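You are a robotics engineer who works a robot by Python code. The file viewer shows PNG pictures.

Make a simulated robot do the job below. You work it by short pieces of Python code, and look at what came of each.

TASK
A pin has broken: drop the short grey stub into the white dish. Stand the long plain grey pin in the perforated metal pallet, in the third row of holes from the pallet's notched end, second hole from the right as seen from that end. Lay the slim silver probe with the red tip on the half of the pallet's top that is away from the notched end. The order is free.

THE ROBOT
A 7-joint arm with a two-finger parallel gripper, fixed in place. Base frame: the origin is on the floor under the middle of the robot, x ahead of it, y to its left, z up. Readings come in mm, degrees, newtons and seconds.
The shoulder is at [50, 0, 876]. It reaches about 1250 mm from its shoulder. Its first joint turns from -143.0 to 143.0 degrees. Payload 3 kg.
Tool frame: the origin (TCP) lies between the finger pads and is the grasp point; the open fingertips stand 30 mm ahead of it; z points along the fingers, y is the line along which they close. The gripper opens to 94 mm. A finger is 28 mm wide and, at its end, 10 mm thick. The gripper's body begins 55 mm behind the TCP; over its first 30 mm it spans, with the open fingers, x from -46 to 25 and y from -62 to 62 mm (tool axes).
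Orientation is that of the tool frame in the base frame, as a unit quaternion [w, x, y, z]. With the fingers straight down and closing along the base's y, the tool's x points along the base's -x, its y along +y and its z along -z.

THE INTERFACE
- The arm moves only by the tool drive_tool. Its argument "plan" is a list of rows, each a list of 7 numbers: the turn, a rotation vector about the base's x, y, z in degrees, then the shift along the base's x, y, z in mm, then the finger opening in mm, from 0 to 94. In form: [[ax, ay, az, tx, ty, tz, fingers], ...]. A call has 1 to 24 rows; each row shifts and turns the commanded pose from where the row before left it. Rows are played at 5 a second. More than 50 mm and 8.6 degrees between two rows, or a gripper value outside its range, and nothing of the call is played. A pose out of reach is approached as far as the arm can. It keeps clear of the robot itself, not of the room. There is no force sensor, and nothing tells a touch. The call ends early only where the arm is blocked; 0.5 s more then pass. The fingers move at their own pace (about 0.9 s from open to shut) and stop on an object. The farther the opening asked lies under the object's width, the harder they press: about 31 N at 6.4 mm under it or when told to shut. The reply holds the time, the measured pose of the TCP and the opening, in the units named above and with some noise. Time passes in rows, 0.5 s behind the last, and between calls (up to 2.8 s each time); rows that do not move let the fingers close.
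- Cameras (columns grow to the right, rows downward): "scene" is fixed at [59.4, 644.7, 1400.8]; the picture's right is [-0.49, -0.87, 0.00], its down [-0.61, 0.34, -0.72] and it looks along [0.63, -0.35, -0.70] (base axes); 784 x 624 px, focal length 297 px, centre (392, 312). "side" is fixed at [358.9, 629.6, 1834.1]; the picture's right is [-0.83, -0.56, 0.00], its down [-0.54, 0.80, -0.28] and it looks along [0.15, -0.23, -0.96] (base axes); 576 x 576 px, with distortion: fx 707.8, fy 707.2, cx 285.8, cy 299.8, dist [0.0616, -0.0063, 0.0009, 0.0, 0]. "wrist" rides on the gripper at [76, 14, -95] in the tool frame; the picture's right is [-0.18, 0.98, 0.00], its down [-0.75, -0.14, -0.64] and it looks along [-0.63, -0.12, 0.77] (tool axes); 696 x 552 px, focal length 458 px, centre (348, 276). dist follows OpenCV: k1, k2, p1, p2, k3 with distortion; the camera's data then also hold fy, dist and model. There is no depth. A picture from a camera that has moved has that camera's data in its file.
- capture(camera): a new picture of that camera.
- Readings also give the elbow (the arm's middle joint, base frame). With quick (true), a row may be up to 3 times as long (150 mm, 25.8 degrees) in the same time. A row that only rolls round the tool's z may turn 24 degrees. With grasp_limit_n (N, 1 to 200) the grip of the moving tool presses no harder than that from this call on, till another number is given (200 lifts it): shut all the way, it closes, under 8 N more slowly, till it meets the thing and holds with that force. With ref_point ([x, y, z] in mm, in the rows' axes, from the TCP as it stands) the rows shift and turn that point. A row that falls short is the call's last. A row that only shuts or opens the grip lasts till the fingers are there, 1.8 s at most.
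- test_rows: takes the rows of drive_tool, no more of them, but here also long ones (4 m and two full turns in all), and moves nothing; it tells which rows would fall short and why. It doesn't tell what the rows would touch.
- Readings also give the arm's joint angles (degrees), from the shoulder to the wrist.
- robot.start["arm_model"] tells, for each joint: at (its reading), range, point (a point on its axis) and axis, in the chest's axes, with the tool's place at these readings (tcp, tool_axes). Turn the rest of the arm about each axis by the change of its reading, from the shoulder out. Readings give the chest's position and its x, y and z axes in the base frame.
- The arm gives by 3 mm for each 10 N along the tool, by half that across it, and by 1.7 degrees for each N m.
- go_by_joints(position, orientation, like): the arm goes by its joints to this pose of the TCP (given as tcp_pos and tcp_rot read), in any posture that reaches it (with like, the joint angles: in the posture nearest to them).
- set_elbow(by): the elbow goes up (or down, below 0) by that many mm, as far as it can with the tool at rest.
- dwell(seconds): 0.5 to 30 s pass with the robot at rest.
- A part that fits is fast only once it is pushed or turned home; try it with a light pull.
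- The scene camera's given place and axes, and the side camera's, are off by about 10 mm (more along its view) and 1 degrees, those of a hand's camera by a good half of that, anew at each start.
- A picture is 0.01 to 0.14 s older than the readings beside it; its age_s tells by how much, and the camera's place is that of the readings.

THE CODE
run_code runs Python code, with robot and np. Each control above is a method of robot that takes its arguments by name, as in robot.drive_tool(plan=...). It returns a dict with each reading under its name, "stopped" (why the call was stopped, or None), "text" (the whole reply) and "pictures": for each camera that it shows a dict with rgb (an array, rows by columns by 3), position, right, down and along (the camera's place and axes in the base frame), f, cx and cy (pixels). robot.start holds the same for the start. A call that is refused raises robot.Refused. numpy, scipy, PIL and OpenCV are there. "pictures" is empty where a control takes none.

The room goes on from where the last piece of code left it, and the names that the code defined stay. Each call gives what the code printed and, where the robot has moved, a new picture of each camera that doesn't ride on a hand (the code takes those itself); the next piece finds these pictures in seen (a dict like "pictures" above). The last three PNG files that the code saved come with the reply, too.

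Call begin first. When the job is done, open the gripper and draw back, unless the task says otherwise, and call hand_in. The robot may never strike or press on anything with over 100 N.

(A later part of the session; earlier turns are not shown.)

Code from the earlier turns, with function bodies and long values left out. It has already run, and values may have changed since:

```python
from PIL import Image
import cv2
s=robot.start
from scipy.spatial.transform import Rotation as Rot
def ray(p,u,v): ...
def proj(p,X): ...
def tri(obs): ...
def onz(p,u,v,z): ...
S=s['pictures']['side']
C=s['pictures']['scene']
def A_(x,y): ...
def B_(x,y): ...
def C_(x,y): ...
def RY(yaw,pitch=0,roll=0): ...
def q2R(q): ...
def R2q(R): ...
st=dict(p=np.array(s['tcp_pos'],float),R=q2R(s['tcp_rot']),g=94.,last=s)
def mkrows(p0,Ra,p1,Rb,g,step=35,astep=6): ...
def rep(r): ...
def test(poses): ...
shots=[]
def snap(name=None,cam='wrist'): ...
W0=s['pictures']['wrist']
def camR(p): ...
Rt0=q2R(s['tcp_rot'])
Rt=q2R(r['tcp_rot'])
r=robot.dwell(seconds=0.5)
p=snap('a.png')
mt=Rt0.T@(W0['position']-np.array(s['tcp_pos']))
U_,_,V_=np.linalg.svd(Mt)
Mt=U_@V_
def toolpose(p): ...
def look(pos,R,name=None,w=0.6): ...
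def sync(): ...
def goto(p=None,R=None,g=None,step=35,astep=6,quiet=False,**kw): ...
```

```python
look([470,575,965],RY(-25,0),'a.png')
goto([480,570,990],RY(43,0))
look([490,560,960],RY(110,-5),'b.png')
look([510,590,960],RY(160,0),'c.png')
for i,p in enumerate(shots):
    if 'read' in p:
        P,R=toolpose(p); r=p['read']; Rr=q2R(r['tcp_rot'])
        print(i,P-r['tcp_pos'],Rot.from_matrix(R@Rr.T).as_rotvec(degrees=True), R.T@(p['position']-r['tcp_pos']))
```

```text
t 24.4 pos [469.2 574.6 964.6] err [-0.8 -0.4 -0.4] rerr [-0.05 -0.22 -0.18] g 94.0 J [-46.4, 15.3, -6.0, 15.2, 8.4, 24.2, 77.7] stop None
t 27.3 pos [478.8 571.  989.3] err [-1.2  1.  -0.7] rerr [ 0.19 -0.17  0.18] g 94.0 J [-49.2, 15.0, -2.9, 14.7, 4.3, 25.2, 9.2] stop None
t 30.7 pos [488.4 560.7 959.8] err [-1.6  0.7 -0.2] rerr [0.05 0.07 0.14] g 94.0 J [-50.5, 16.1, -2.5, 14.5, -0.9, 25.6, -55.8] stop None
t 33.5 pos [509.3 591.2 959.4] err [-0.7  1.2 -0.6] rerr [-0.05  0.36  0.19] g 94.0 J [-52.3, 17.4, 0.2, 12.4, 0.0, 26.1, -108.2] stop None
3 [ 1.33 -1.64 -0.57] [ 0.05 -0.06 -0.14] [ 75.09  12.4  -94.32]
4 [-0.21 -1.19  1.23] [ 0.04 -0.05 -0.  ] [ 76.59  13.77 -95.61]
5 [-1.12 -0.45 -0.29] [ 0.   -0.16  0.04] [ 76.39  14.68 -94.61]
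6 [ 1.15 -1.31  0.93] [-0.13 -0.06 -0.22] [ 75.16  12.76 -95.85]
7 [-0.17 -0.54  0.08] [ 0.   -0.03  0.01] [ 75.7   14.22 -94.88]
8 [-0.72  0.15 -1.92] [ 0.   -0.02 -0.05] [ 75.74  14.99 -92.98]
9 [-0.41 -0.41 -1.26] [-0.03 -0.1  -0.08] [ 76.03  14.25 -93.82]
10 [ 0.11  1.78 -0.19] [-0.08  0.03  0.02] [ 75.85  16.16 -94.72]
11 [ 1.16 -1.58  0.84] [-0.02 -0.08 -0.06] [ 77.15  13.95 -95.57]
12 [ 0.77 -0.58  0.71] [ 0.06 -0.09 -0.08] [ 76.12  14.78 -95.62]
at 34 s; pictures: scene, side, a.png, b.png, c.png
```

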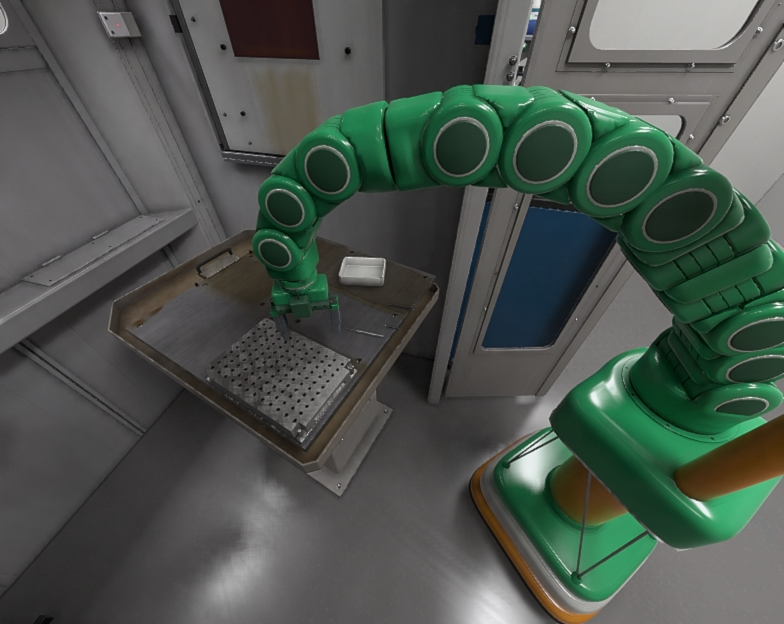

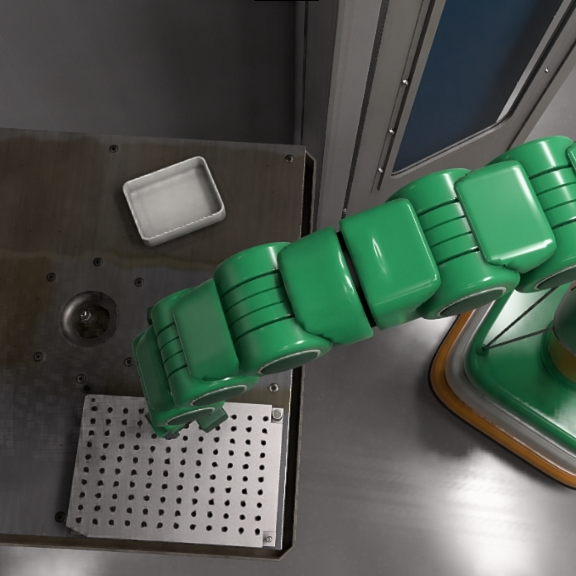

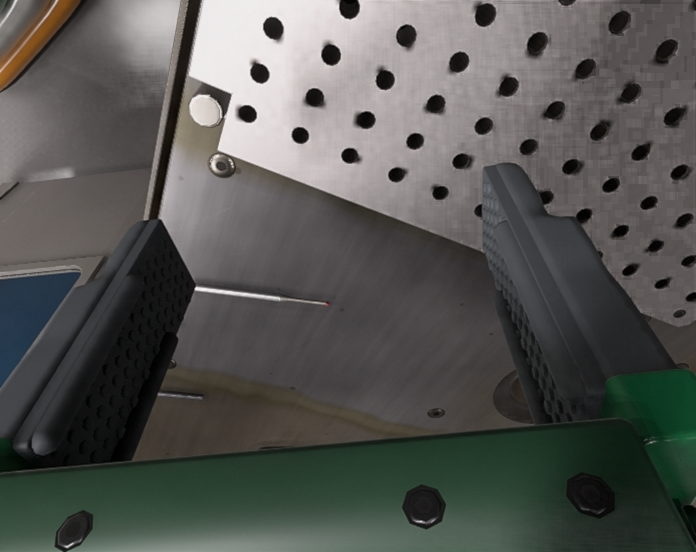

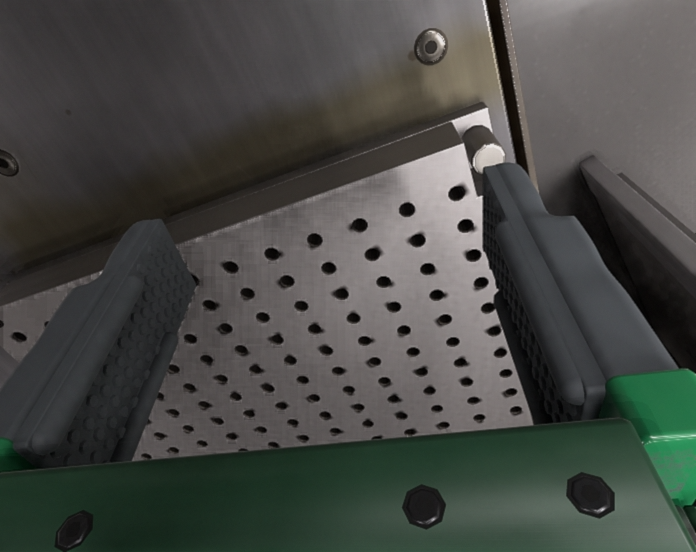

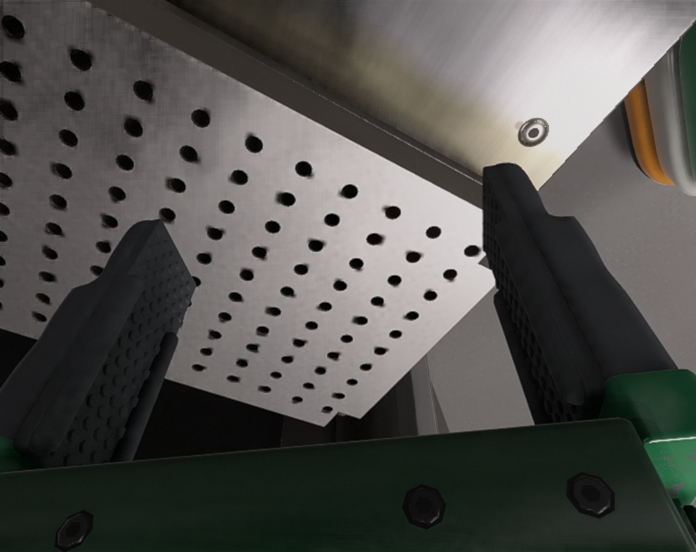

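```python
from scipy.optimize import least_squares
from scipy import ndimage as ndi
fmask=np.zeros((552,696),np.uint8)
cv2.fillPoly(fmask,[np.array([(0,395),(68,280),(95,268),(132,212),(166,212),(203,285),(185,340),(143,452),(505,420),(488,300),(476,255),(476,160),(520,156),(552,208),(582,210),(682,365),(696,365),(696,552),(0,552)])],1)
def blobs(p,mask=fmask):
    g=cv2.cvtColor(p['rgb'],cv2.COLOR_RGB2GRAY).astype(np.float32)
    bg=cv2.medianBlur(g.astype(np.uint8),41).astype(np.float32)
    m=((g<0.36*bg)&(bg>55)).astype(np.uint8)
    m=cv2.morphologyEx(m,cv2.MORPH_OPEN,cv2.getStructuringElement(cv2.MORPH_ELLIPSE,(5,5)))
    n,l,stt,c=cv2.connectedComponentsWithStats(m)
    out=[]
    for i in range(1,n):
        x,y,w,h,a=stt[i]
        if a<50 or a>900 or x<2 or y<2 or x+w>694 or y+h>550: continue
        if mask[y:y+h,x:x+w].any(): continue
        out.append((*c[i],a))
    return np.array(out).reshape(-1,3)
def gridpts(g,ij):
    x,y,z,yaw,pu,pv=g[:6]; a=np.radians(yaw); u=np.array([np.cos(a),np.sin(a),0]);v=np.array([-np.sin(a),np.cos(a),0])
    ij=np.asarray(ij,float)
    return np.array([x,y,z])+ij[...,:1]*pu*u+ij[...,1:]*pv*v
IJ=np.array([(i,j) for i in range(12) for j in range(10)])
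def corr(p,m):
    Rc=camR(p)@Rot.from_rotvec(m[3:6],degrees=True).as_matrix()
    return dict(position=p['position']+camR(p)@m[:3],right=Rc[:,0],down=Rc[:,1],along=Rc[:,2],f=p['f'],cx=p['cx'],cy=p['cy'],rgb=p['rgb'])
# seeds: pixel of hole (0,0)
seed={4:(503,141),5:(465,103),7:(260,62),8:(255,104),9:(236,109),10:(247,114),11:(457,192),12:(472,251)}
print(tri([(shots[k],*v) for k,v in seed.items()]))
for k in seed: print(k,len(blobs(shots[k])))
print(onz(shots[7],649,78,876),onz(shots[7],260,62,876),onz(shots[7],279,427,876))
```

```text
(array([442.89, 556.94, 890.02]), [4.622717614480783, 3.576847258343822, 2.6657884785982673, 3.259914432940538, 5.664577750915396, 6.460076273513577, 5.472791220226588, 9.141417242135235])
4 16
5 20
7 75
8 57
9 51
10 38
11 46
12 60
[370.43 686.   876.  ] [447.84 555.21 876.  ] [618.9  656.77 876.  ]
at 34 s; pictures: none, as the robot has not moved
```

```python
seeds={4:{(0,0):(503,141),(0,1):(543,144),(0,4):(664,150),(1,2):(574,199),(1,4):(653,202),(3,0):(484,288),(6,0):(466,410)},
5:{(0,0):(465,103),(0,1):(516,94),(0,4):(679,66),(1,2):(561,147),(3,0):(468,257),(5,0):(470,328)},
7:{(0,0):(260,62),(0,9):(649,78),(3,0):(268,221),(3,4):(414,227)},
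8:{(0,0):(255,104),(0,8):(669,28),(3,0):(302,254),(3,4):(457,232)},
9:{(0,0):(236,109),(0,6):(475,15),(3,0):(306,209),(2,3):(381,149)},
10:{(0,0):(247,114),(0,2):(273,28),(4,0):(440,193),(3,2):(436,103)},
11:{(0,0):(457,192),(5,0):(231,267),(0,2):(473,255),(3,2):(341,294)},
12:{(0,0):(472,251),(6,0):(201,118),(0,3):(412,316),(3,2):(316,245)}}
def match(p,H,mask=fmask):
    B=blobs(p,mask)
    for it in range(4):
        q=cv2.perspectiveTransform(B[None,:,:2].astype(np.float64),np.linalg.inv(H))[0]
        ij=np.round(q); ok=(np.abs(q-ij).max(1)<0.22)&(ij[:,0]>=0)&(ij[:,0]<12)&(ij[:,1]>=0)&(ij[:,1]<10)
        H,_=cv2.findHomography(ij[ok],B[ok,:2],0)
    e=np.linalg.norm(cv2.perspectiveTransform(ij[None],H)[0]-B[:,:2],axis=1)
    ok&=e<2.0
    return ij[ok],B[ok],e[ok]
obs={}
for k,d in seeds.items():
    H,_=cv2.findHomography(np.array(list(d.keys()),float),np.array(list(d.values()),float),0)
    ij,B,e=match(shots[k],H); obs[k]=(ij,B[:,:2]); print(k,len(ij),e.mean())
def res(x):
    return np.concatenate([(proj(corr(shots[k],x[:6]),gridpts(x[6:],ij))-uv).ravel() for k,(ij,uv) in obs.items()])
x0=np.r_[np.zeros(6),445,555,878,31,21,16]
o=least_squares(res,x0,loss='soft_l1'); print(o.x, np.sqrt(np.mean(o.fun**2)))
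X1=o.x
# per view pose offsets
for k,(ij,uv) in obs.items():
    c=corr(shots[k],X1[:6])
    f=lambda m:(proj(corr(c,m),gridpts(X1[6:],ij))-uv).ravel()
    oo=least_squares(f,np.zeros(6),loss='soft_l1'); print(k,np.sqrt(np.mean(f(np.zeros(6))**2)),np.sqrt(np.mean(oo.fun**2)),camR(c)@oo.x[:3],oo.x[3:])
```

```text
4 14 0.2525620976131547
5 20 0.3366681541183569
7 73 0.4469239069437497
8 57 0.4931665787213495
9 51 0.37660770601879845
10 37 0.46329920011514397
11 46 0.3596746584874844
12 27 1.245571889161121
[  9.01  -7.88   5.95   0.02  -0.66  -0.29 439.08 559.53 878.39  30.62  20.91  15.81] 0.8253044697169726
4 0.9299012625747047 0.2513672433148342 [-0.66  0.85 -0.75] [-0.17 -0.1  -0.04]
5 0.6018303128048534 0.35008376521871415 [ 0.09 -0.12 -1.09] [-0.14  0.12  0.19]
7 0.558939030301485 0.3922663601770951 [-0.46 -0.82  0.02] [-0.2   0.11 -0.04]
8 1.0501784346167577 0.45600616484094214 [-0.13  0.04  0.34] [0.   0.09 0.06]
9 0.3783840970952742 0.3179570700447744 [ 0.27 -0.37 -0.2 ] [0.02 0.08 0.08]
10 1.2935271300430906 0.3664151884072573 [-0.52 -1.3   0.16] [0.12 0.19 0.04]
11 0.6642941704750913 0.314736773736641 [ 0.53  0.57 -1.88] [-0.19  0.13  0.04]
12 0.9969667810263291 0.3483615548507191 [ 0.71 -0.08 -0.58] [-0.07  0.07 -0.04]
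at 34 s; pictures: none, as the robot has not moved
```

```python
mt=np.array([76.0,14.25,-94.9])
def toolcam(m):
    p=dict(position=mt,right=Mt[:,0],down=Mt[:,1],along=Mt[:,2],f=458.4,cx=348.,cy=276.,rgb=None)
    return corr(p,m)
TC=toolcam(X1[:6]); print(TC['position'])
for x in (14,-14):
    for y in (-47,47): print(x,y,proj(TC,[x,y,30]),proj(toolcam(np.zeros(6)),[x,y,30]))
def onplane(c,u,v,n,d0):
    o,d=ray(c,u,v); n=np.array(n,float); return o+d*(d0-o@n)/(d@n)
def crop(p,box,sc,name,pts=None,gamma=1.0):
    x0,y0,x1,y1=box
    im=p['rgb'][y0:y1,x0:x1]
    if gamma!=1: im=(255*(im/255.)**gamma).astype(np.uint8)
    im=cv2.resize(im,None,fx=sc,fy=sc,interpolation=cv2.INTER_CUBIC)
    if pts is not None:
        for u,v in np.array(pts).reshape(-1,2):
            cv2.circle(im,(int(round((u-x0+.5)*sc-.5)),int(round((v-y0+.5)*sc-.5))),2,(255,0,0),-1)
    if name: Image.fromarray(im).save(name)
    return im
crop(shots[7],(90,190,230,370),6,'a.png',gamma=.6)
crop(shots[7],(450,140,600,330),6,'b.png',gamma=.6)
crop(shots[3],(100,50,450,350),3,'c.png',gamma=.7)
```

```text
[ 76.53  23.52 -85.28]
14 -47 [159.45 218.32] [190.18 195.79]
14 47 [480.61 165.66] [500.13 142.64]
-14 -47 [196.5  287.63] [222.39 265.2 ]
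-14 47 [481.06 247.38] [497.88 223.52]
at 34 s; pictures: a.png, b.png, c.png
```

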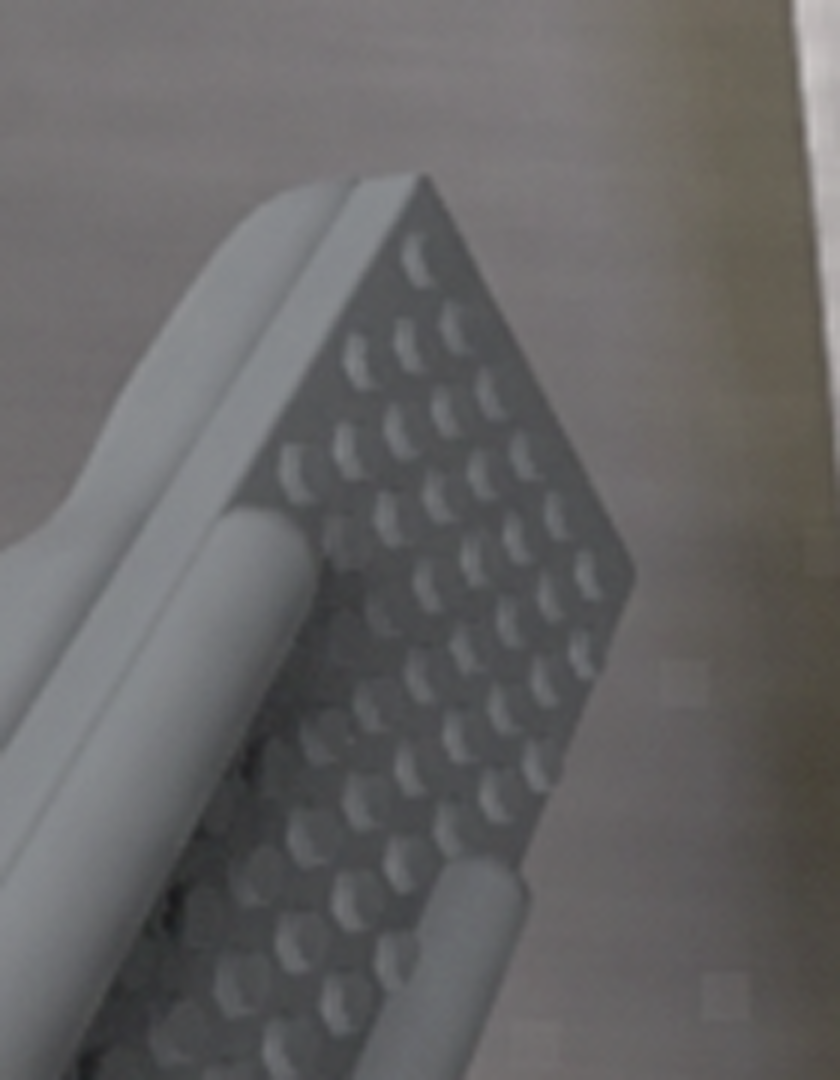

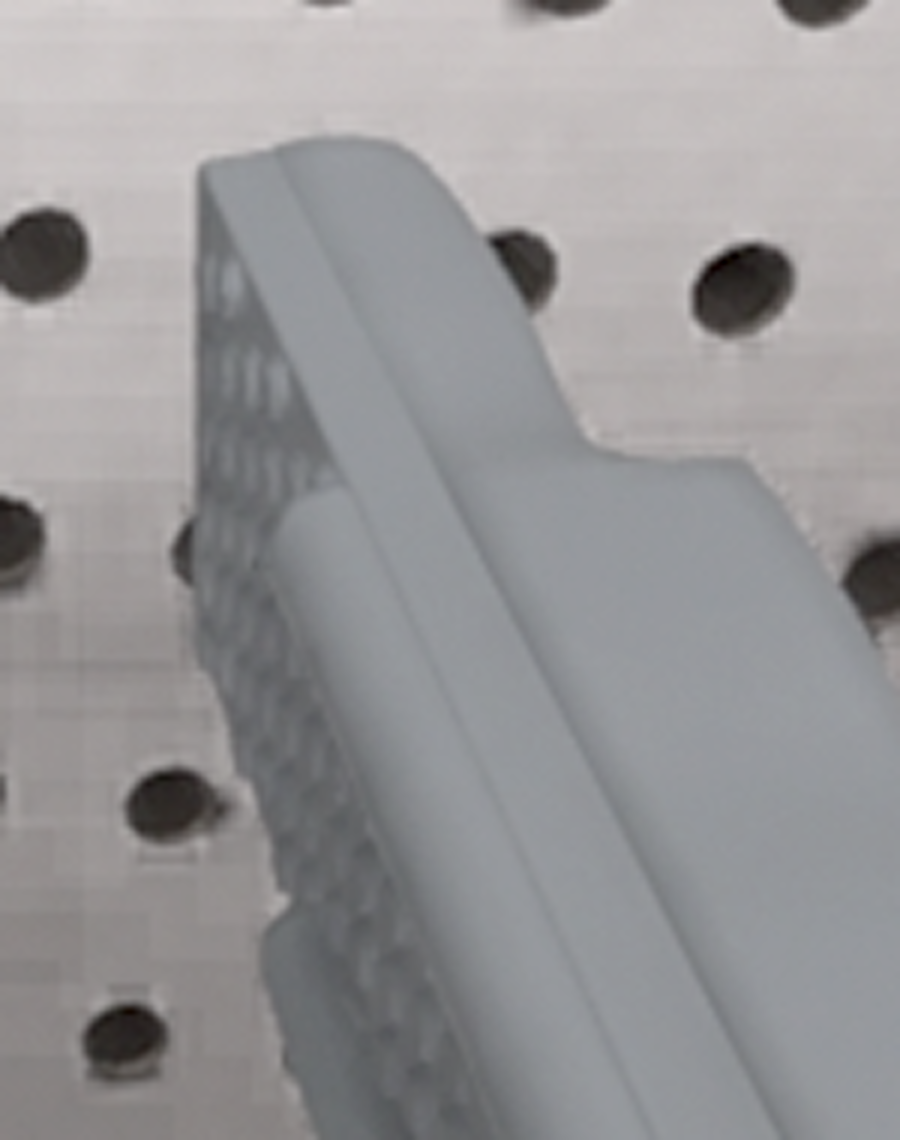

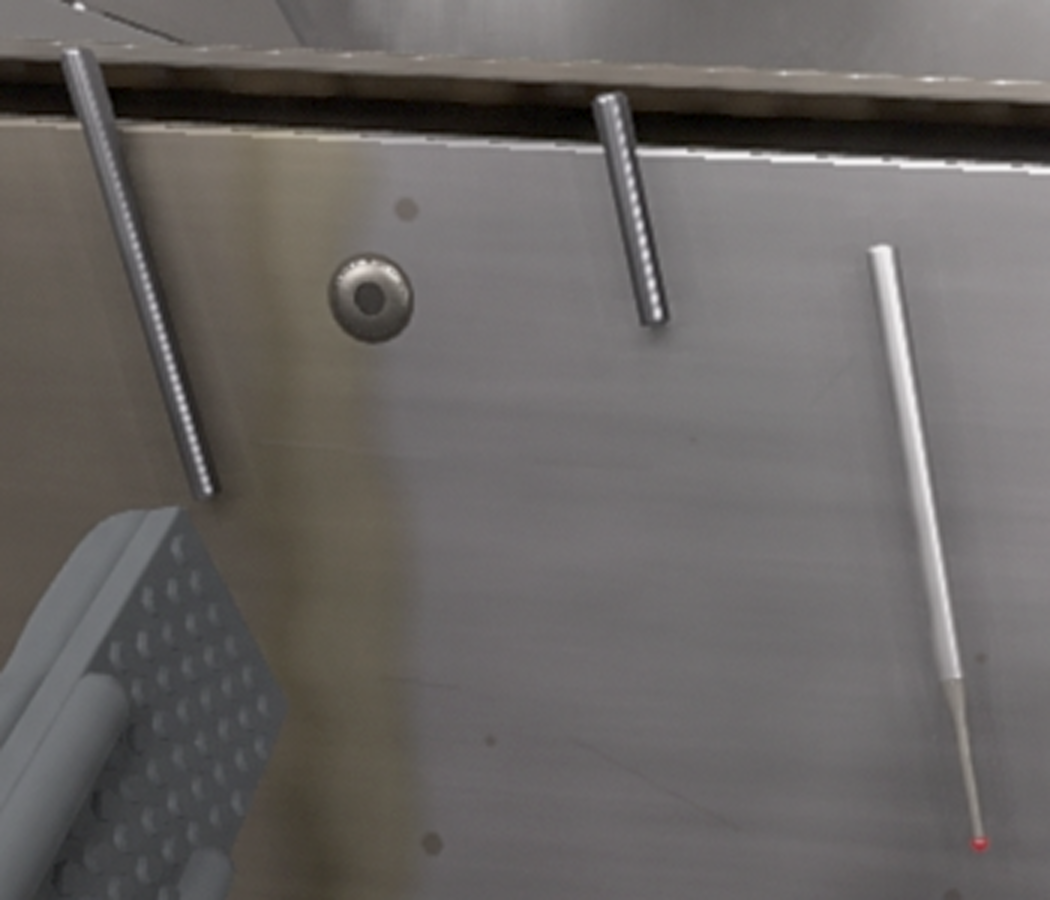

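```python
goto([510,520,990],RY(90,0),quiet=True)
goto([530,400,980],RY(43,0),quiet=True)
look([560,340,915],RY(43,-20),'a.png')
look([560,340,915],RY(100,-10),'b.png')
look([530,380,920],RY(-10,-10),'c.png')
print(len(shots))
```

```text
t 40.9 pos [559.4 339.5 915.5] err [-0.6 -0.5  0.5] rerr [ 0.18 -0.01 -0.15] g 94.0 J [-33.6, 15.8, -1.1, 17.1, -1.0, 28.0, -7.6] stop None
t 44.0 pos [559.2 340.7 915.5] err [-0.8  0.7  0.5] rerr [-0.17 -0.03  0.09] g 94.0 J [-38.4, 12.7, 0.5, 21.9, -11.3, 19.9, -56.0] stop None
t 48.8 pos [529.6 380.5 919.9] err [-0.4  0.5 -0.1] rerr [ 0.14 -0.46  0.2 ] g 94.0 J [-30.1, 12.9, -5.1, 21.1, 16.6, 21.5, 37.6] stop None
16
at 49 s; pictures: scene, side, a.png, b.png, c.png
```

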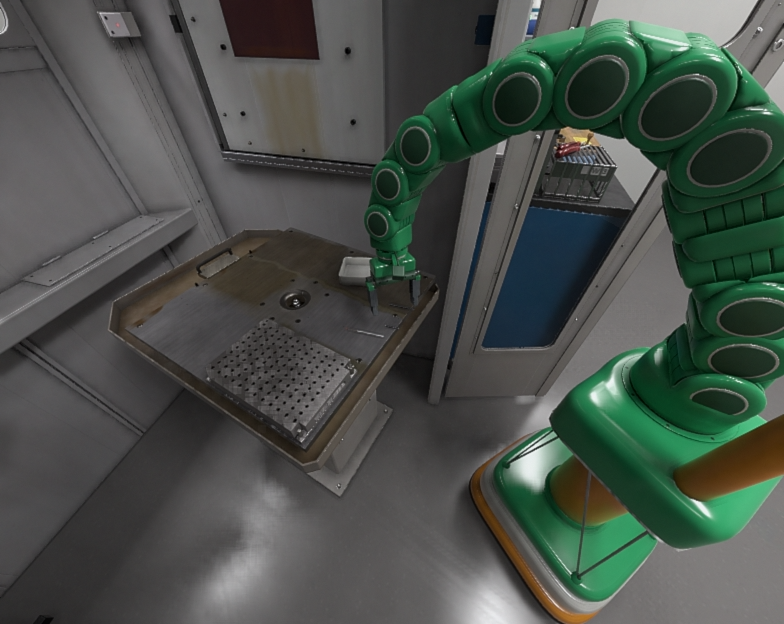

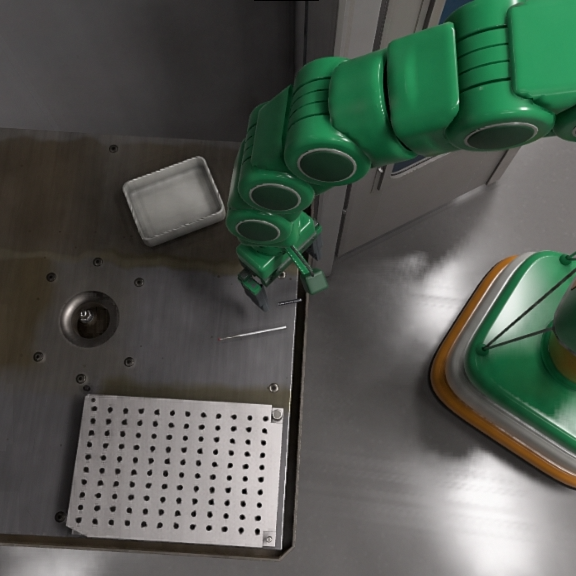

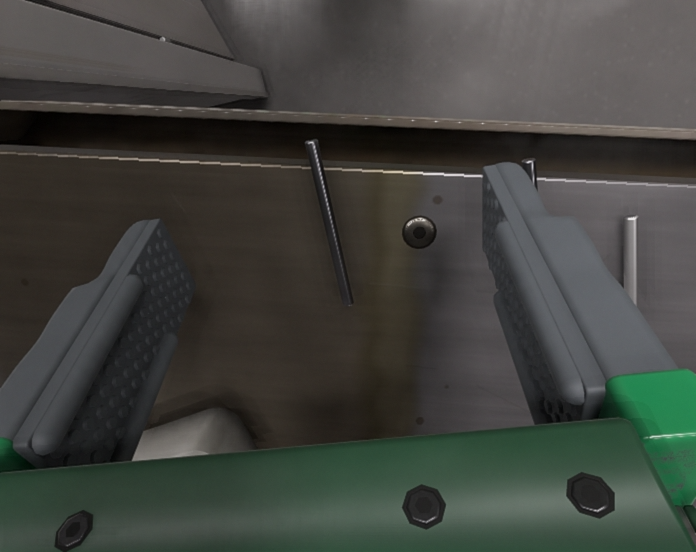

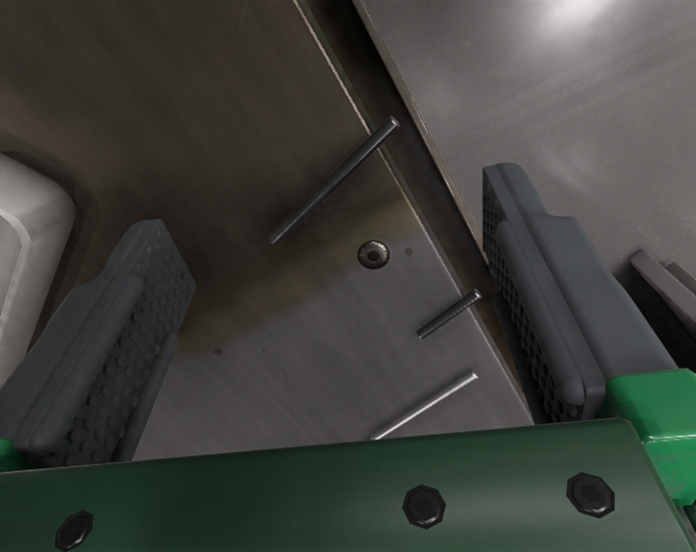

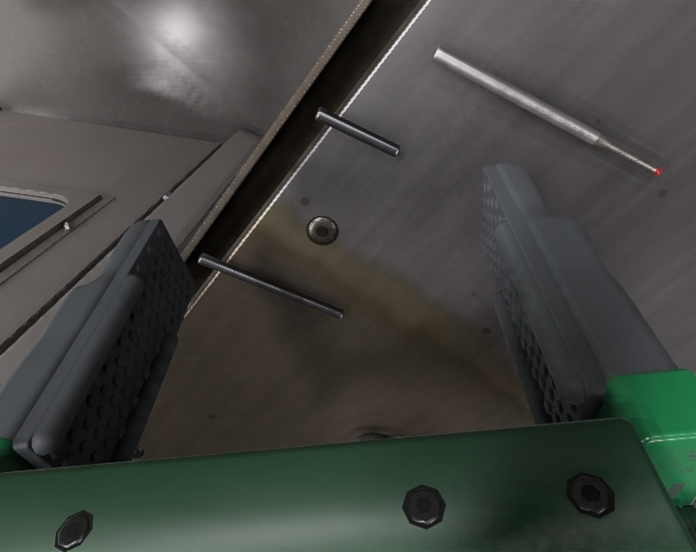

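```python
M=X1[:6]
def cs(k): return corr(shots[k],M)
F=dict(
 pin_out={2:(228,107),3:(126,67.5),13:(311,141),14:(395.5,121),15:(201,259)},
 pin_in={2:(274,243),3:(169,214.5),13:(348.5,304),14:(272,241),15:(343,315.5)},
 stub_out={2:(411,122),3:(303,81.5),14:(478,293.5),15:(318,114),4:(128.5,43)},
 stub_in={2:(421,190.5),3:(318.5,158),14:(420,335),15:(398,151.5),4:(147,113)},
 probe_end={3:(393.5,132),13:(631.5,216),14:(475.5,374.5),15:(436.5,52),4:(212,89),5:(91,88)},
 probe_tip={3:(426.5,331.5),15:(658,171.5),4:(259,275),5:(232,263),7:(72,206.5),10:(328,303)},
 spot1={2:(339.5,155),3:(235,119.5),13:(437.5,200),14:(408.5,251.5),15:(305,201.5),4:(73,79)},
 spot2={2:(341,334),3:(244,331),13:(419.5,421),14:(219,352),15:(486,331)},
 bolt={2:(326.5,182),3:(223.5,149),13:(419.5,232),14:(373.5,255),15:(322.5,230),4:(65,106)})
PT={}
for n,d in F.items():
    X,e=tri([(cs(k),*uv) for k,uv in d.items()]); PT[n]=X; print(n,X,np.array(e))
for a,b in (('pin_out','pin_in'),('stub_out','stub_in'),('probe_end','probe_tip')):
    d=PT[b]-PT[a]; print(a,np.linalg.norm(d),np.degrees(np.arctan2(d[1],d[0])))
crop(shots[13],(280,125,380,320),6,'a.png',gamma=.6)
crop(shots[14],(255,105,500,350),4,'b.png',gamma=.6)
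crop(shots[7],(240,40,370,200),7,'c.png',gamma=.7,pts=proj(cs(7),gridpts(X1[6:],IJ)))
print(gridpts(X1[6:],[2,1]))
```

```text
pin_out [537.67 311.42 841.  ] [1.49 1.26 0.29 0.99 1.2 ]
pin_in [586.74 360.2  841.21] [1.95 1.62 0.21 1.33 0.93]
stub_out [498.1  384.24 840.91] [1.89 1.32 1.55 1.37 0.63]
stub_in [521.89 407.6  840.91] [1.81 0.94 1.38 0.81 0.37]
probe_end [493.64 430.34 840.32] [1.37 0.28 0.89 0.65 0.72 1.09]
probe_tip [563.96 500.01 838.44] [1.18 0.95 0.39 0.74 0.34 0.36]
spot1 [529.43 365.26 838.67] [1.86 1.19 0.35 1.33 0.93 0.17]
spot2 [619.33 421.84 838.95] [1.87 1.17 0.46 1.02 0.89]
bolt [544.1  367.07 838.66] [1.62 1.14 0.27 1.36 0.66 0.28]
pin_out 69.19168332371828 44.83013763989194
stub_out 33.34118672536436 44.489757856634114
probe_end 99.0008541230126 44.734790127047546
[467.01 594.44 878.39]
at 49 s; pictures: a.png, b.png, c.png
```

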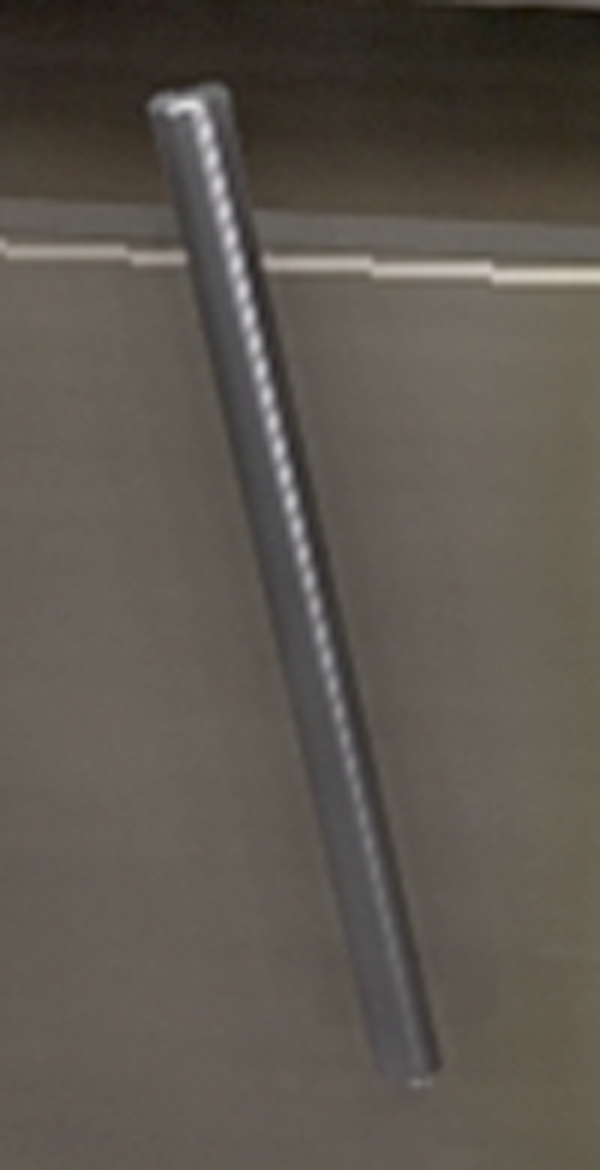

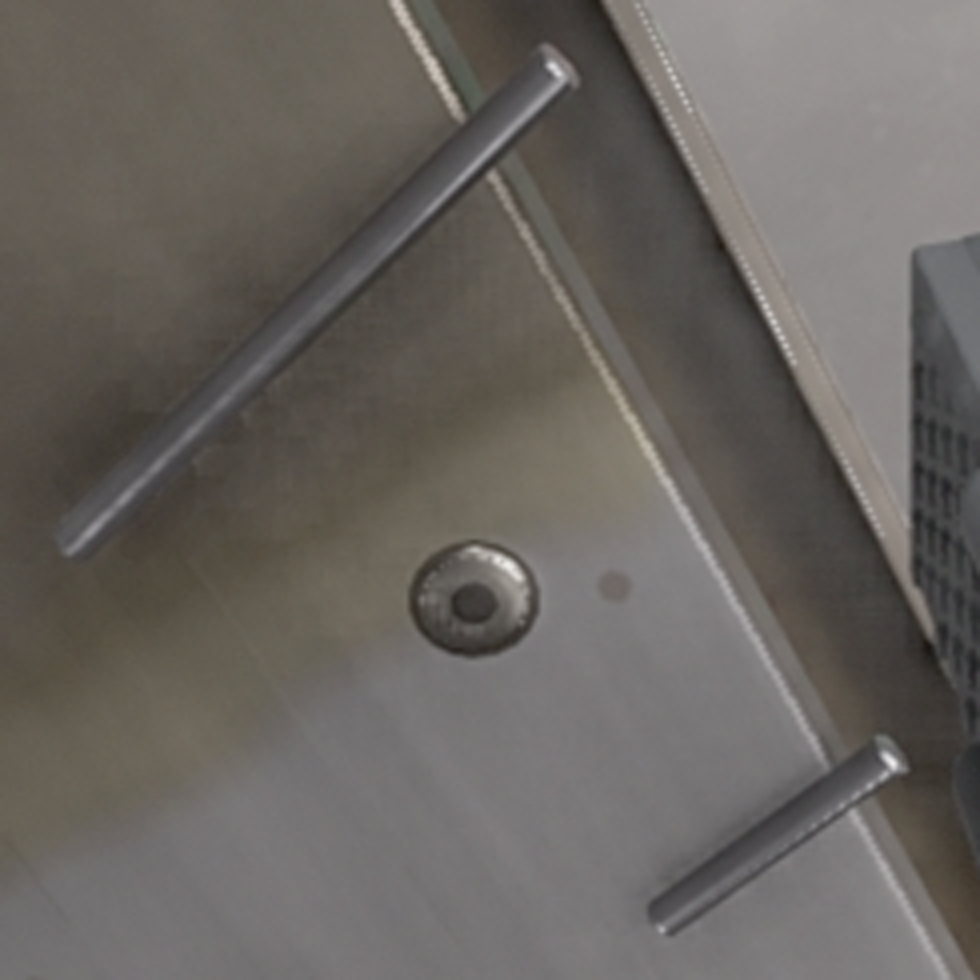

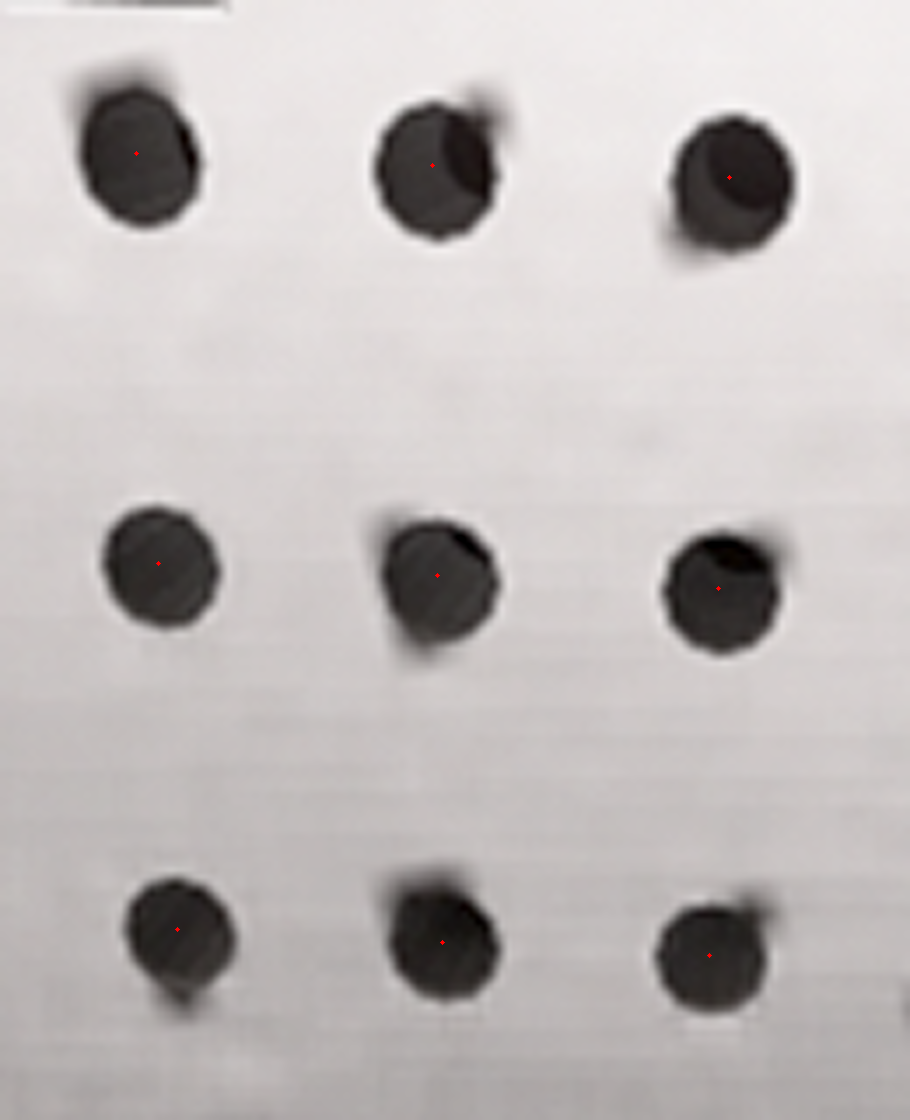

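```python
def corrF(p,m):
    c=dict(p); Rc=camR(p)@Rot.from_rotvec(m[3:6],degrees=True).as_matrix()
    c.update(position=p['position']+camR(p)@m[:3],right=Rc[:,0],down=Rc[:,1],along=Rc[:,2]); return c
def pc(x,y,x0,y0,sc): return (x0+x/sc-.5,y0+y/sc-.5)
G=X1[6:]
sp=[(gridpts(G,[0,0]),pc(902,194,40,370,4)),(gridpts(G,[0,9]),pc(869,646,40,370,4)),(gridpts(G,[11,9]),pc(154,600,40,370,4)),(gridpts(G,[11,0]),pc(217,154,40,370,4)),
(PT['bolt'],pc(608,446,180,200,6)),(PT['probe_tip'],pc(235,836,180,200,6)),(PT['probe_end'],pc(636,762,180,200,6)),(PT['pin_in'],pc(482,331,180,200,6)),(PT['pin_out'],pc(762,281,180,200,6))]
cp=[(gridpts(G,[0,0]),pc(685,604,190,230,4.5)),(gridpts(G,[0,9]),pc(472,858,190,230,4.5)),(gridpts(G,[11,9]),pc(102,618,190,230,4.5)),
(PT['bolt'],pc(922,384,190,230,4.5)),(PT['probe_tip'],pc(700,443,190,230,4.5)),(PT['probe_end'],pc(871,480,190,230,4.5)),(PT['pin_in'],pc(900,338,190,230,4.5)),(PT['pin_out'],pc(1008,357,190,230,4.5))]
def fitF(P,l):
    f=lambda m:np.r_[np.concatenate([(proj(corrF(P,m),X)-uv)/0.4 for X,uv in l]),m[:3]/10,m[3:]/1]
    o=least_squares(f,np.zeros(6)); print(o.x,np.sqrt(np.mean(o.fun[:-6]**2))*.4); return o.x
mS=fitF(S,sp); mC=fitF(C,cp); S2=corrF(S,mS); C2=corrF(C,mC)
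# dish rim corners
for a,b in (((401,313),(880,128)),((246,374),(696,122)),((295,481),(668,206)),((449,416),(876,214))):
    print('dish',*tri([(S2,a[0]/2-.5,a[1]/2-.5),(C2,*pc(*b,190,230,4.5))]))
# edge and lip lines from planes
def lineplane(c,a,b):
    o,d1=ray(c,*a);_,d2=ray(c,*b);n=np.cross(d1,d2);return n/np.linalg.norm(n),o
ya=np.radians(30.62); U=np.array([np.cos(ya),np.sin(ya),0]);V=np.array([-np.sin(ya),np.cos(ya),0])
def line_uz(l):
    A=[];b=[]
    for k,a,c in l:
        for uv in (a,c):
            o,d=ray(cs(k),*uv); n=np.cross(d,V); n/=np.linalg.norm(n); A.append([n@U,n[2]]); b.append(n@o)
    A=np.array(A);b=np.array(b);x=np.linalg.lstsq(A,b,rcond=None)[0]; return x,A@x-b
print('edge',line_uz([(13,(100,157),(460,175)),(3,(50,88),(600,110)),(2,(20,120),(600,141)),(14,(300,8),(450,273)),(15,(425,3),(240,245))]))
print('pin u',PT['pin_out']@U,PT['pin_in']@U,'stub',PT['stub_out']@U,PT['stub_in']@U,'hole',gridpts(G,[2,1])@U)
crop(shots[13],(180,80,460,200),4,'a.png',gamma=.6)
crop(shots[2],(180,40,460,160),4,'b.png',gamma=.6)
crop(shots[1],(200,40,620,240),3,'c.png',gamma=.6)
for th in (30,40,45,50):
    print(th); test([([600,375,900],RY(44.8,-th)),([595,368,870],RY(44.8,-th))])
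```

```text
[ 1.29  8.36 -6.97  0.15 -0.07 -0.26] 0.3537132825311979
[-9.98 -2.86 -0.89 -0.69  0.46 -0.23] 0.3493879825264546
dish [742.86 289.83 875.01] [2.0149053413384186, 2.014905341338382]
dish [807.21 396.87 877.12] [0.5915669723418998, 0.5915669723418545]
dish [725.8  447.27 879.84] [2.37940201674872, 2.379402016748553]
dish [665.68 335.62 870.71] [2.634181562656796, 2.634181562656837]
edge (array([630.69, 843.37]), array([-0.28, -0.44, -0.03,  0.98,  0.58,  1.12, -0.8 , -0.51, -0.04, -0.56]))
pin u 621.318928396112 688.3931794890507 stub 624.3557336354307 656.7247961983437 hole 704.6667343746267
30
every row is in reach
40
would fall short: row 1, 2 (row 1: joint 6 at its end (1 is at the shoulder); short by 12.0 mm and 10.0 degrees; no clear posture reaches the last pose from here; it does with the tool turned by [-8.0, -8.0, 10.0] degrees about the base axes)
45
would fall short: row 1, 2 (row 1: joint 6 at its end (1 is at the shoulder); short by 20.0 mm and 17.0 degrees; no clear posture reaches the last pose from here; it does with the tool turned by [13.0, -2.0, -7.0] degrees about the base axes)
50
would fall short: row 1, 2 (row 1: joint 6 at its end (1 is at the shoulder); short by 26.0 mm and 23.0 degrees; no clear posture reaches the last pose from here; it does with the tool turned by [11.0, -11.0, 0.0] degrees about the base axes)
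at 49 s; pictures: scene, side, a.png, b.png, c.png
```

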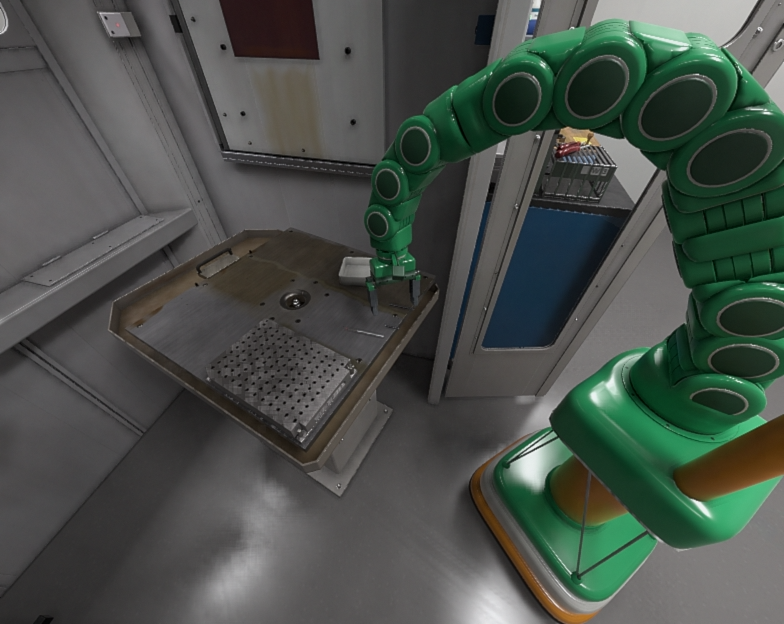

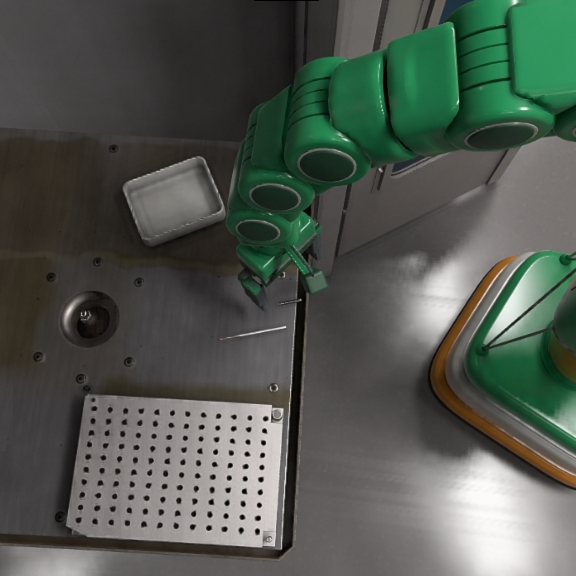

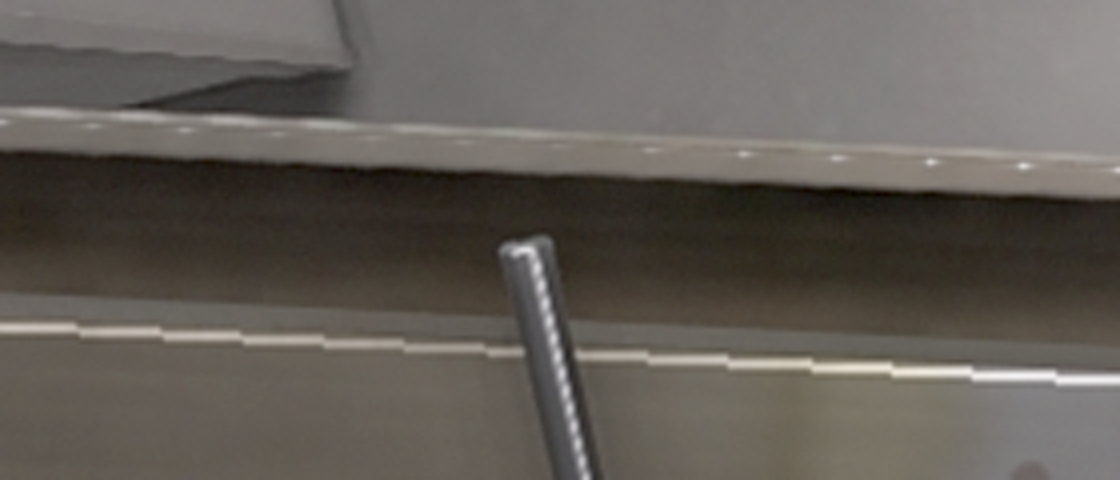

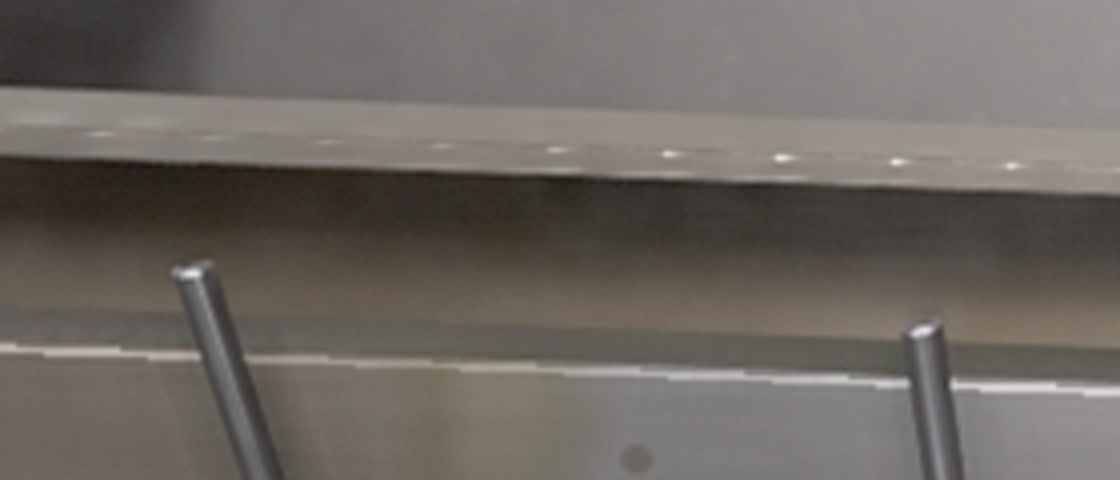

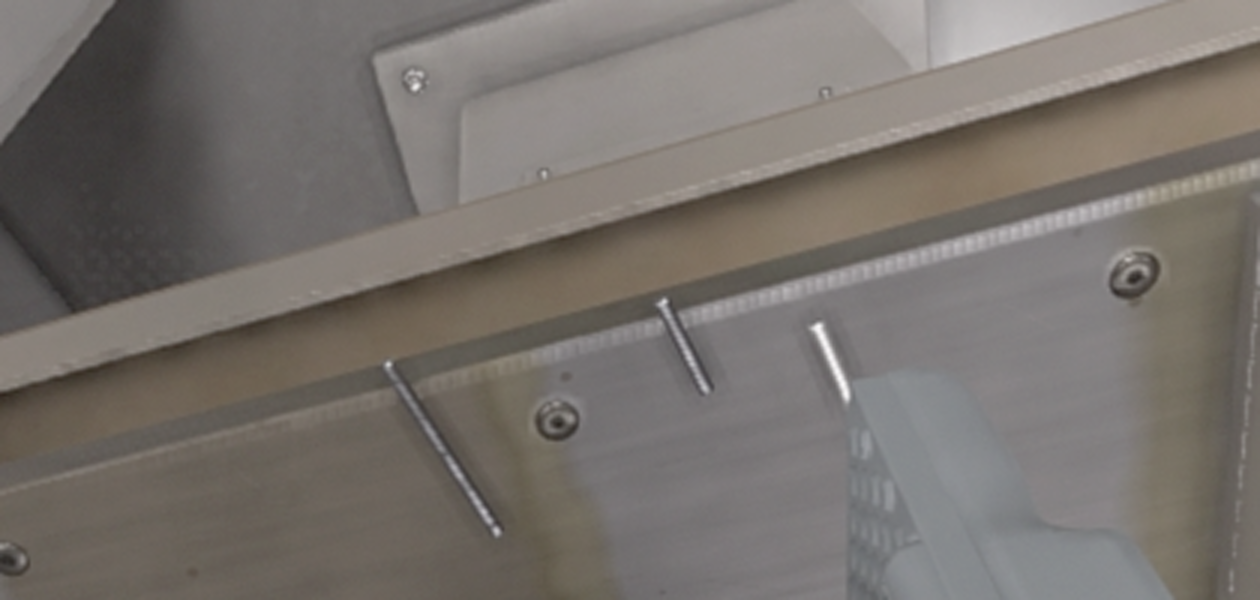

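```python
print('lip',line_uz([(1,(200,170.2),(619.5,55.5)),(13,(179.5,117.5),(459.5,129.3)),(2,(179.5,78.8),(459.5,88))]))
print('edge',line_uz([(1,(200,203.5),(619.5,94.5)),(13,(179.5,161.5),(459.5,175)),(2,(179.5,126),(459.5,137.3))]))
for k,uv in ((13,(179.5,161.5)),(13,(459.5,175)),(2,(179.5,126)),(2,(459.5,137.3)),(3,(100,90)),(3,(449,106))):
    X=onz(cs(k),*uv,838.2); print(k,X@U,X@V)
am=s['arm_model']; CH=np.array(s['chest position'])
def fk(J):
    R=np.eye(3); t=np.zeros(3); pts=[]
    for a0,pt,ax,j in zip(am['at'],am['point'],am['axis'],J):
        pt=np.array(pt); pts.append(R@pt+t+CH)
        Ri=Rot.from_rotvec(np.array(ax)*(j-a0),degrees=True).as_matrix()
        t=R@(pt-Ri@pt)+t; R=R@Ri
    return R@np.array(am['tcp'])+t+CH, R@np.array(am['tool_axes']).T, np.array(pts)
for k in (3,9,12,15):
    print(fk(shots[k]['read']['joint angles'])[0],shots[k]['read']['tcp_pos'])
H=gridpts(G,[2,1])
for pitch in (45,60,75,90):
    for yaw in (31,55):
        R=RY(yaw,pitch); print('ins',pitch,yaw); test([([470,500,980],RY(yaw,20)),(H+[0,0,90]-R[:,2]*25,R),(H+[0,0,35]-R[:,2]*25,R)])
for pitch in (30,45,60,75):
    R=RY(44.8,pitch); print('gr',pitch); test([(PT['pin_out']+[0,0,50]-R[:,2]*25,R),(PT['pin_out']-R[:,2]*20,R)])
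```

```text
lip (array([616.22, 797.86]), array([ 0.8 , -1.04, -0.41, -0.22,  0.22,  0.64]))
edge (array([631.26, 840.47]), array([ 0.44, -0.7 , -0.33, -0.26,  0.54,  0.3 ]))
13 631.8899391197833 -59.88849712739426
13 631.816144976014 51.98398567258139
2 631.2254465728869 -29.09672130541204
2 631.4770989307659 102.09794029115382
3 630.1529457399001 -20.473518109146948
3 630.3380278855101 142.8453906619603
[496.67 383.56 857.74] [538.1, 439.7, 950.5]
[394.35 508.99 914.46] [420.9, 589.9, 980.2]
[451.79 523.15 861.67] [509.3, 591.2, 959.4]
[467.81 332.49 874.45] [529.6, 380.5, 919.9]
ins 45 31
every row is in reach
ins 45 55
every row is in reach
ins 60 31
every row is in reach
ins 60 55
every row is in reach
ins 75 31
every row is in reach
ins 75 55
every row is in reach
ins 90 31
every row is in reach
ins 90 55
every row is in reach
gr 30
every row is in reach
gr 45
would fall short: row 1, 2 (row 1: joint 4 at its end (1 is at the shoulder); short by 4.0 mm and 3.0 degrees; no clear posture reaches the last pose from here; it does with the tool turned by [-13.0, 2.0, -8.0] degrees about the base axes)
gr 60
would fall short: row 1, 2 (row 1: joint 4 at its end (1 is at the shoulder); short by 20.0 mm and 21.0 degrees; no clear posture reaches the last pose from here; it does with the tool turned by [-22.0, 8.0, -18.0] degrees about the base axes)
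gr 75
would fall short: row 1, 2 (row 1: joint 4 at its end (1 is at the shoulder); short by 34.0 mm and 37.0 degrees; no clear posture reaches the last pose from here; it does with the tool turned by [-11.0, 19.0, 20.0] degrees about the base axes)
at 49 s; pictures: scene, side
```

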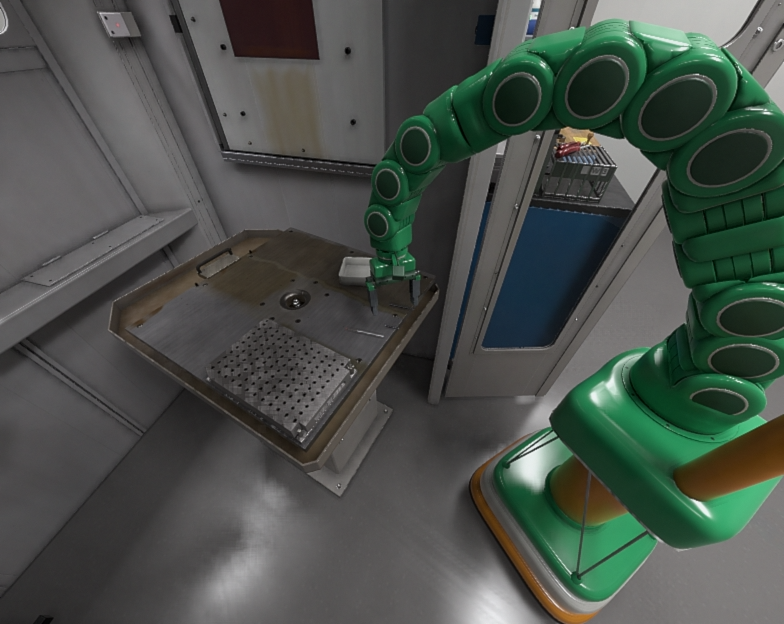

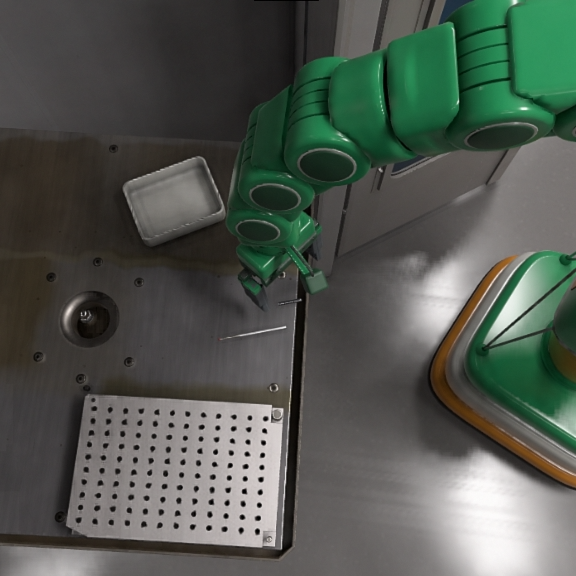

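```python
ZT=838.6
sc_=(PT['stub_out']+PT['stub_in'])/2
look([sc_[0],sc_[1],ZT+30+30],RY(44.6,0))
goto(g=0); r=robot.dwell(seconds=0.8); rep(r); snap('a.png')
goto(g=22); r=robot.dwell(seconds=0.5); rep(r)
look([sc_[0],sc_[1],ZT+30+10],RY(44.6,0))
p=shots[-1]; c=corr(p,M)
crop(p,(200,80,500,380),3,'b.png',gamma=.7,pts=np.r_[proj(c,np.array(list(PT.values()))),proj(TC,np.array([[x,y,30] for x in(14,-14) for y in (11,-11)]))])
print(toolpose(p)[0]-st['p'])
```

```text
t 52.6 pos [509.2 397.4 899.3] err [-0.79  1.48  0.7 ] rerr [0.11 0.04 0.07] g 94.0 J [-40.2, 12.0, -0.6, 23.7, 1.5, 16.4, -4.7] stop None
t 53.7 pos [510.9 397.4 899.2] err [0.91 1.48 0.6 ] rerr [0.11 0.04 0.07] g 0.2 J [-40.2, 12.0, -0.6, 23.7, 1.5, 16.4, -4.7] stop None
t 54.5 pos [510.9 397.5 899.3] err [0.91 1.58 0.7 ] rerr [0.11 0.04 0.07] g 0.2 J [-40.2, 12.0, -0.6, 23.7, 1.5, 16.4, -4.7] stop None
t 55.1 pos [510.6 397.  899.4] err [0.61 1.08 0.8 ] rerr [0.11 0.04 0.07] g 22.0 J [-40.2, 12.0, -0.6, 23.7, 1.5, 16.4, -4.7] stop None
t 55.6 pos [510.6 397.1 899.4] err [0.61 1.18 0.8 ] rerr [0.11 0.04 0.07] g 22.0 J [-40.2, 12.0, -0.6, 23.7, 1.5, 16.4, -4.7] stop None
t 56.9 pos [508.1 395.8 879.4] err [-1.89 -0.12  0.8 ] rerr [0.11 0.04 0.07] g 22.0 J [-40.3, 12.5, -0.7, 24.0, 1.6, 15.5, -4.6] stop None
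[-2.23  1.89  0.54]
at 57 s; pictures: scene, side, a.png, b.png
```

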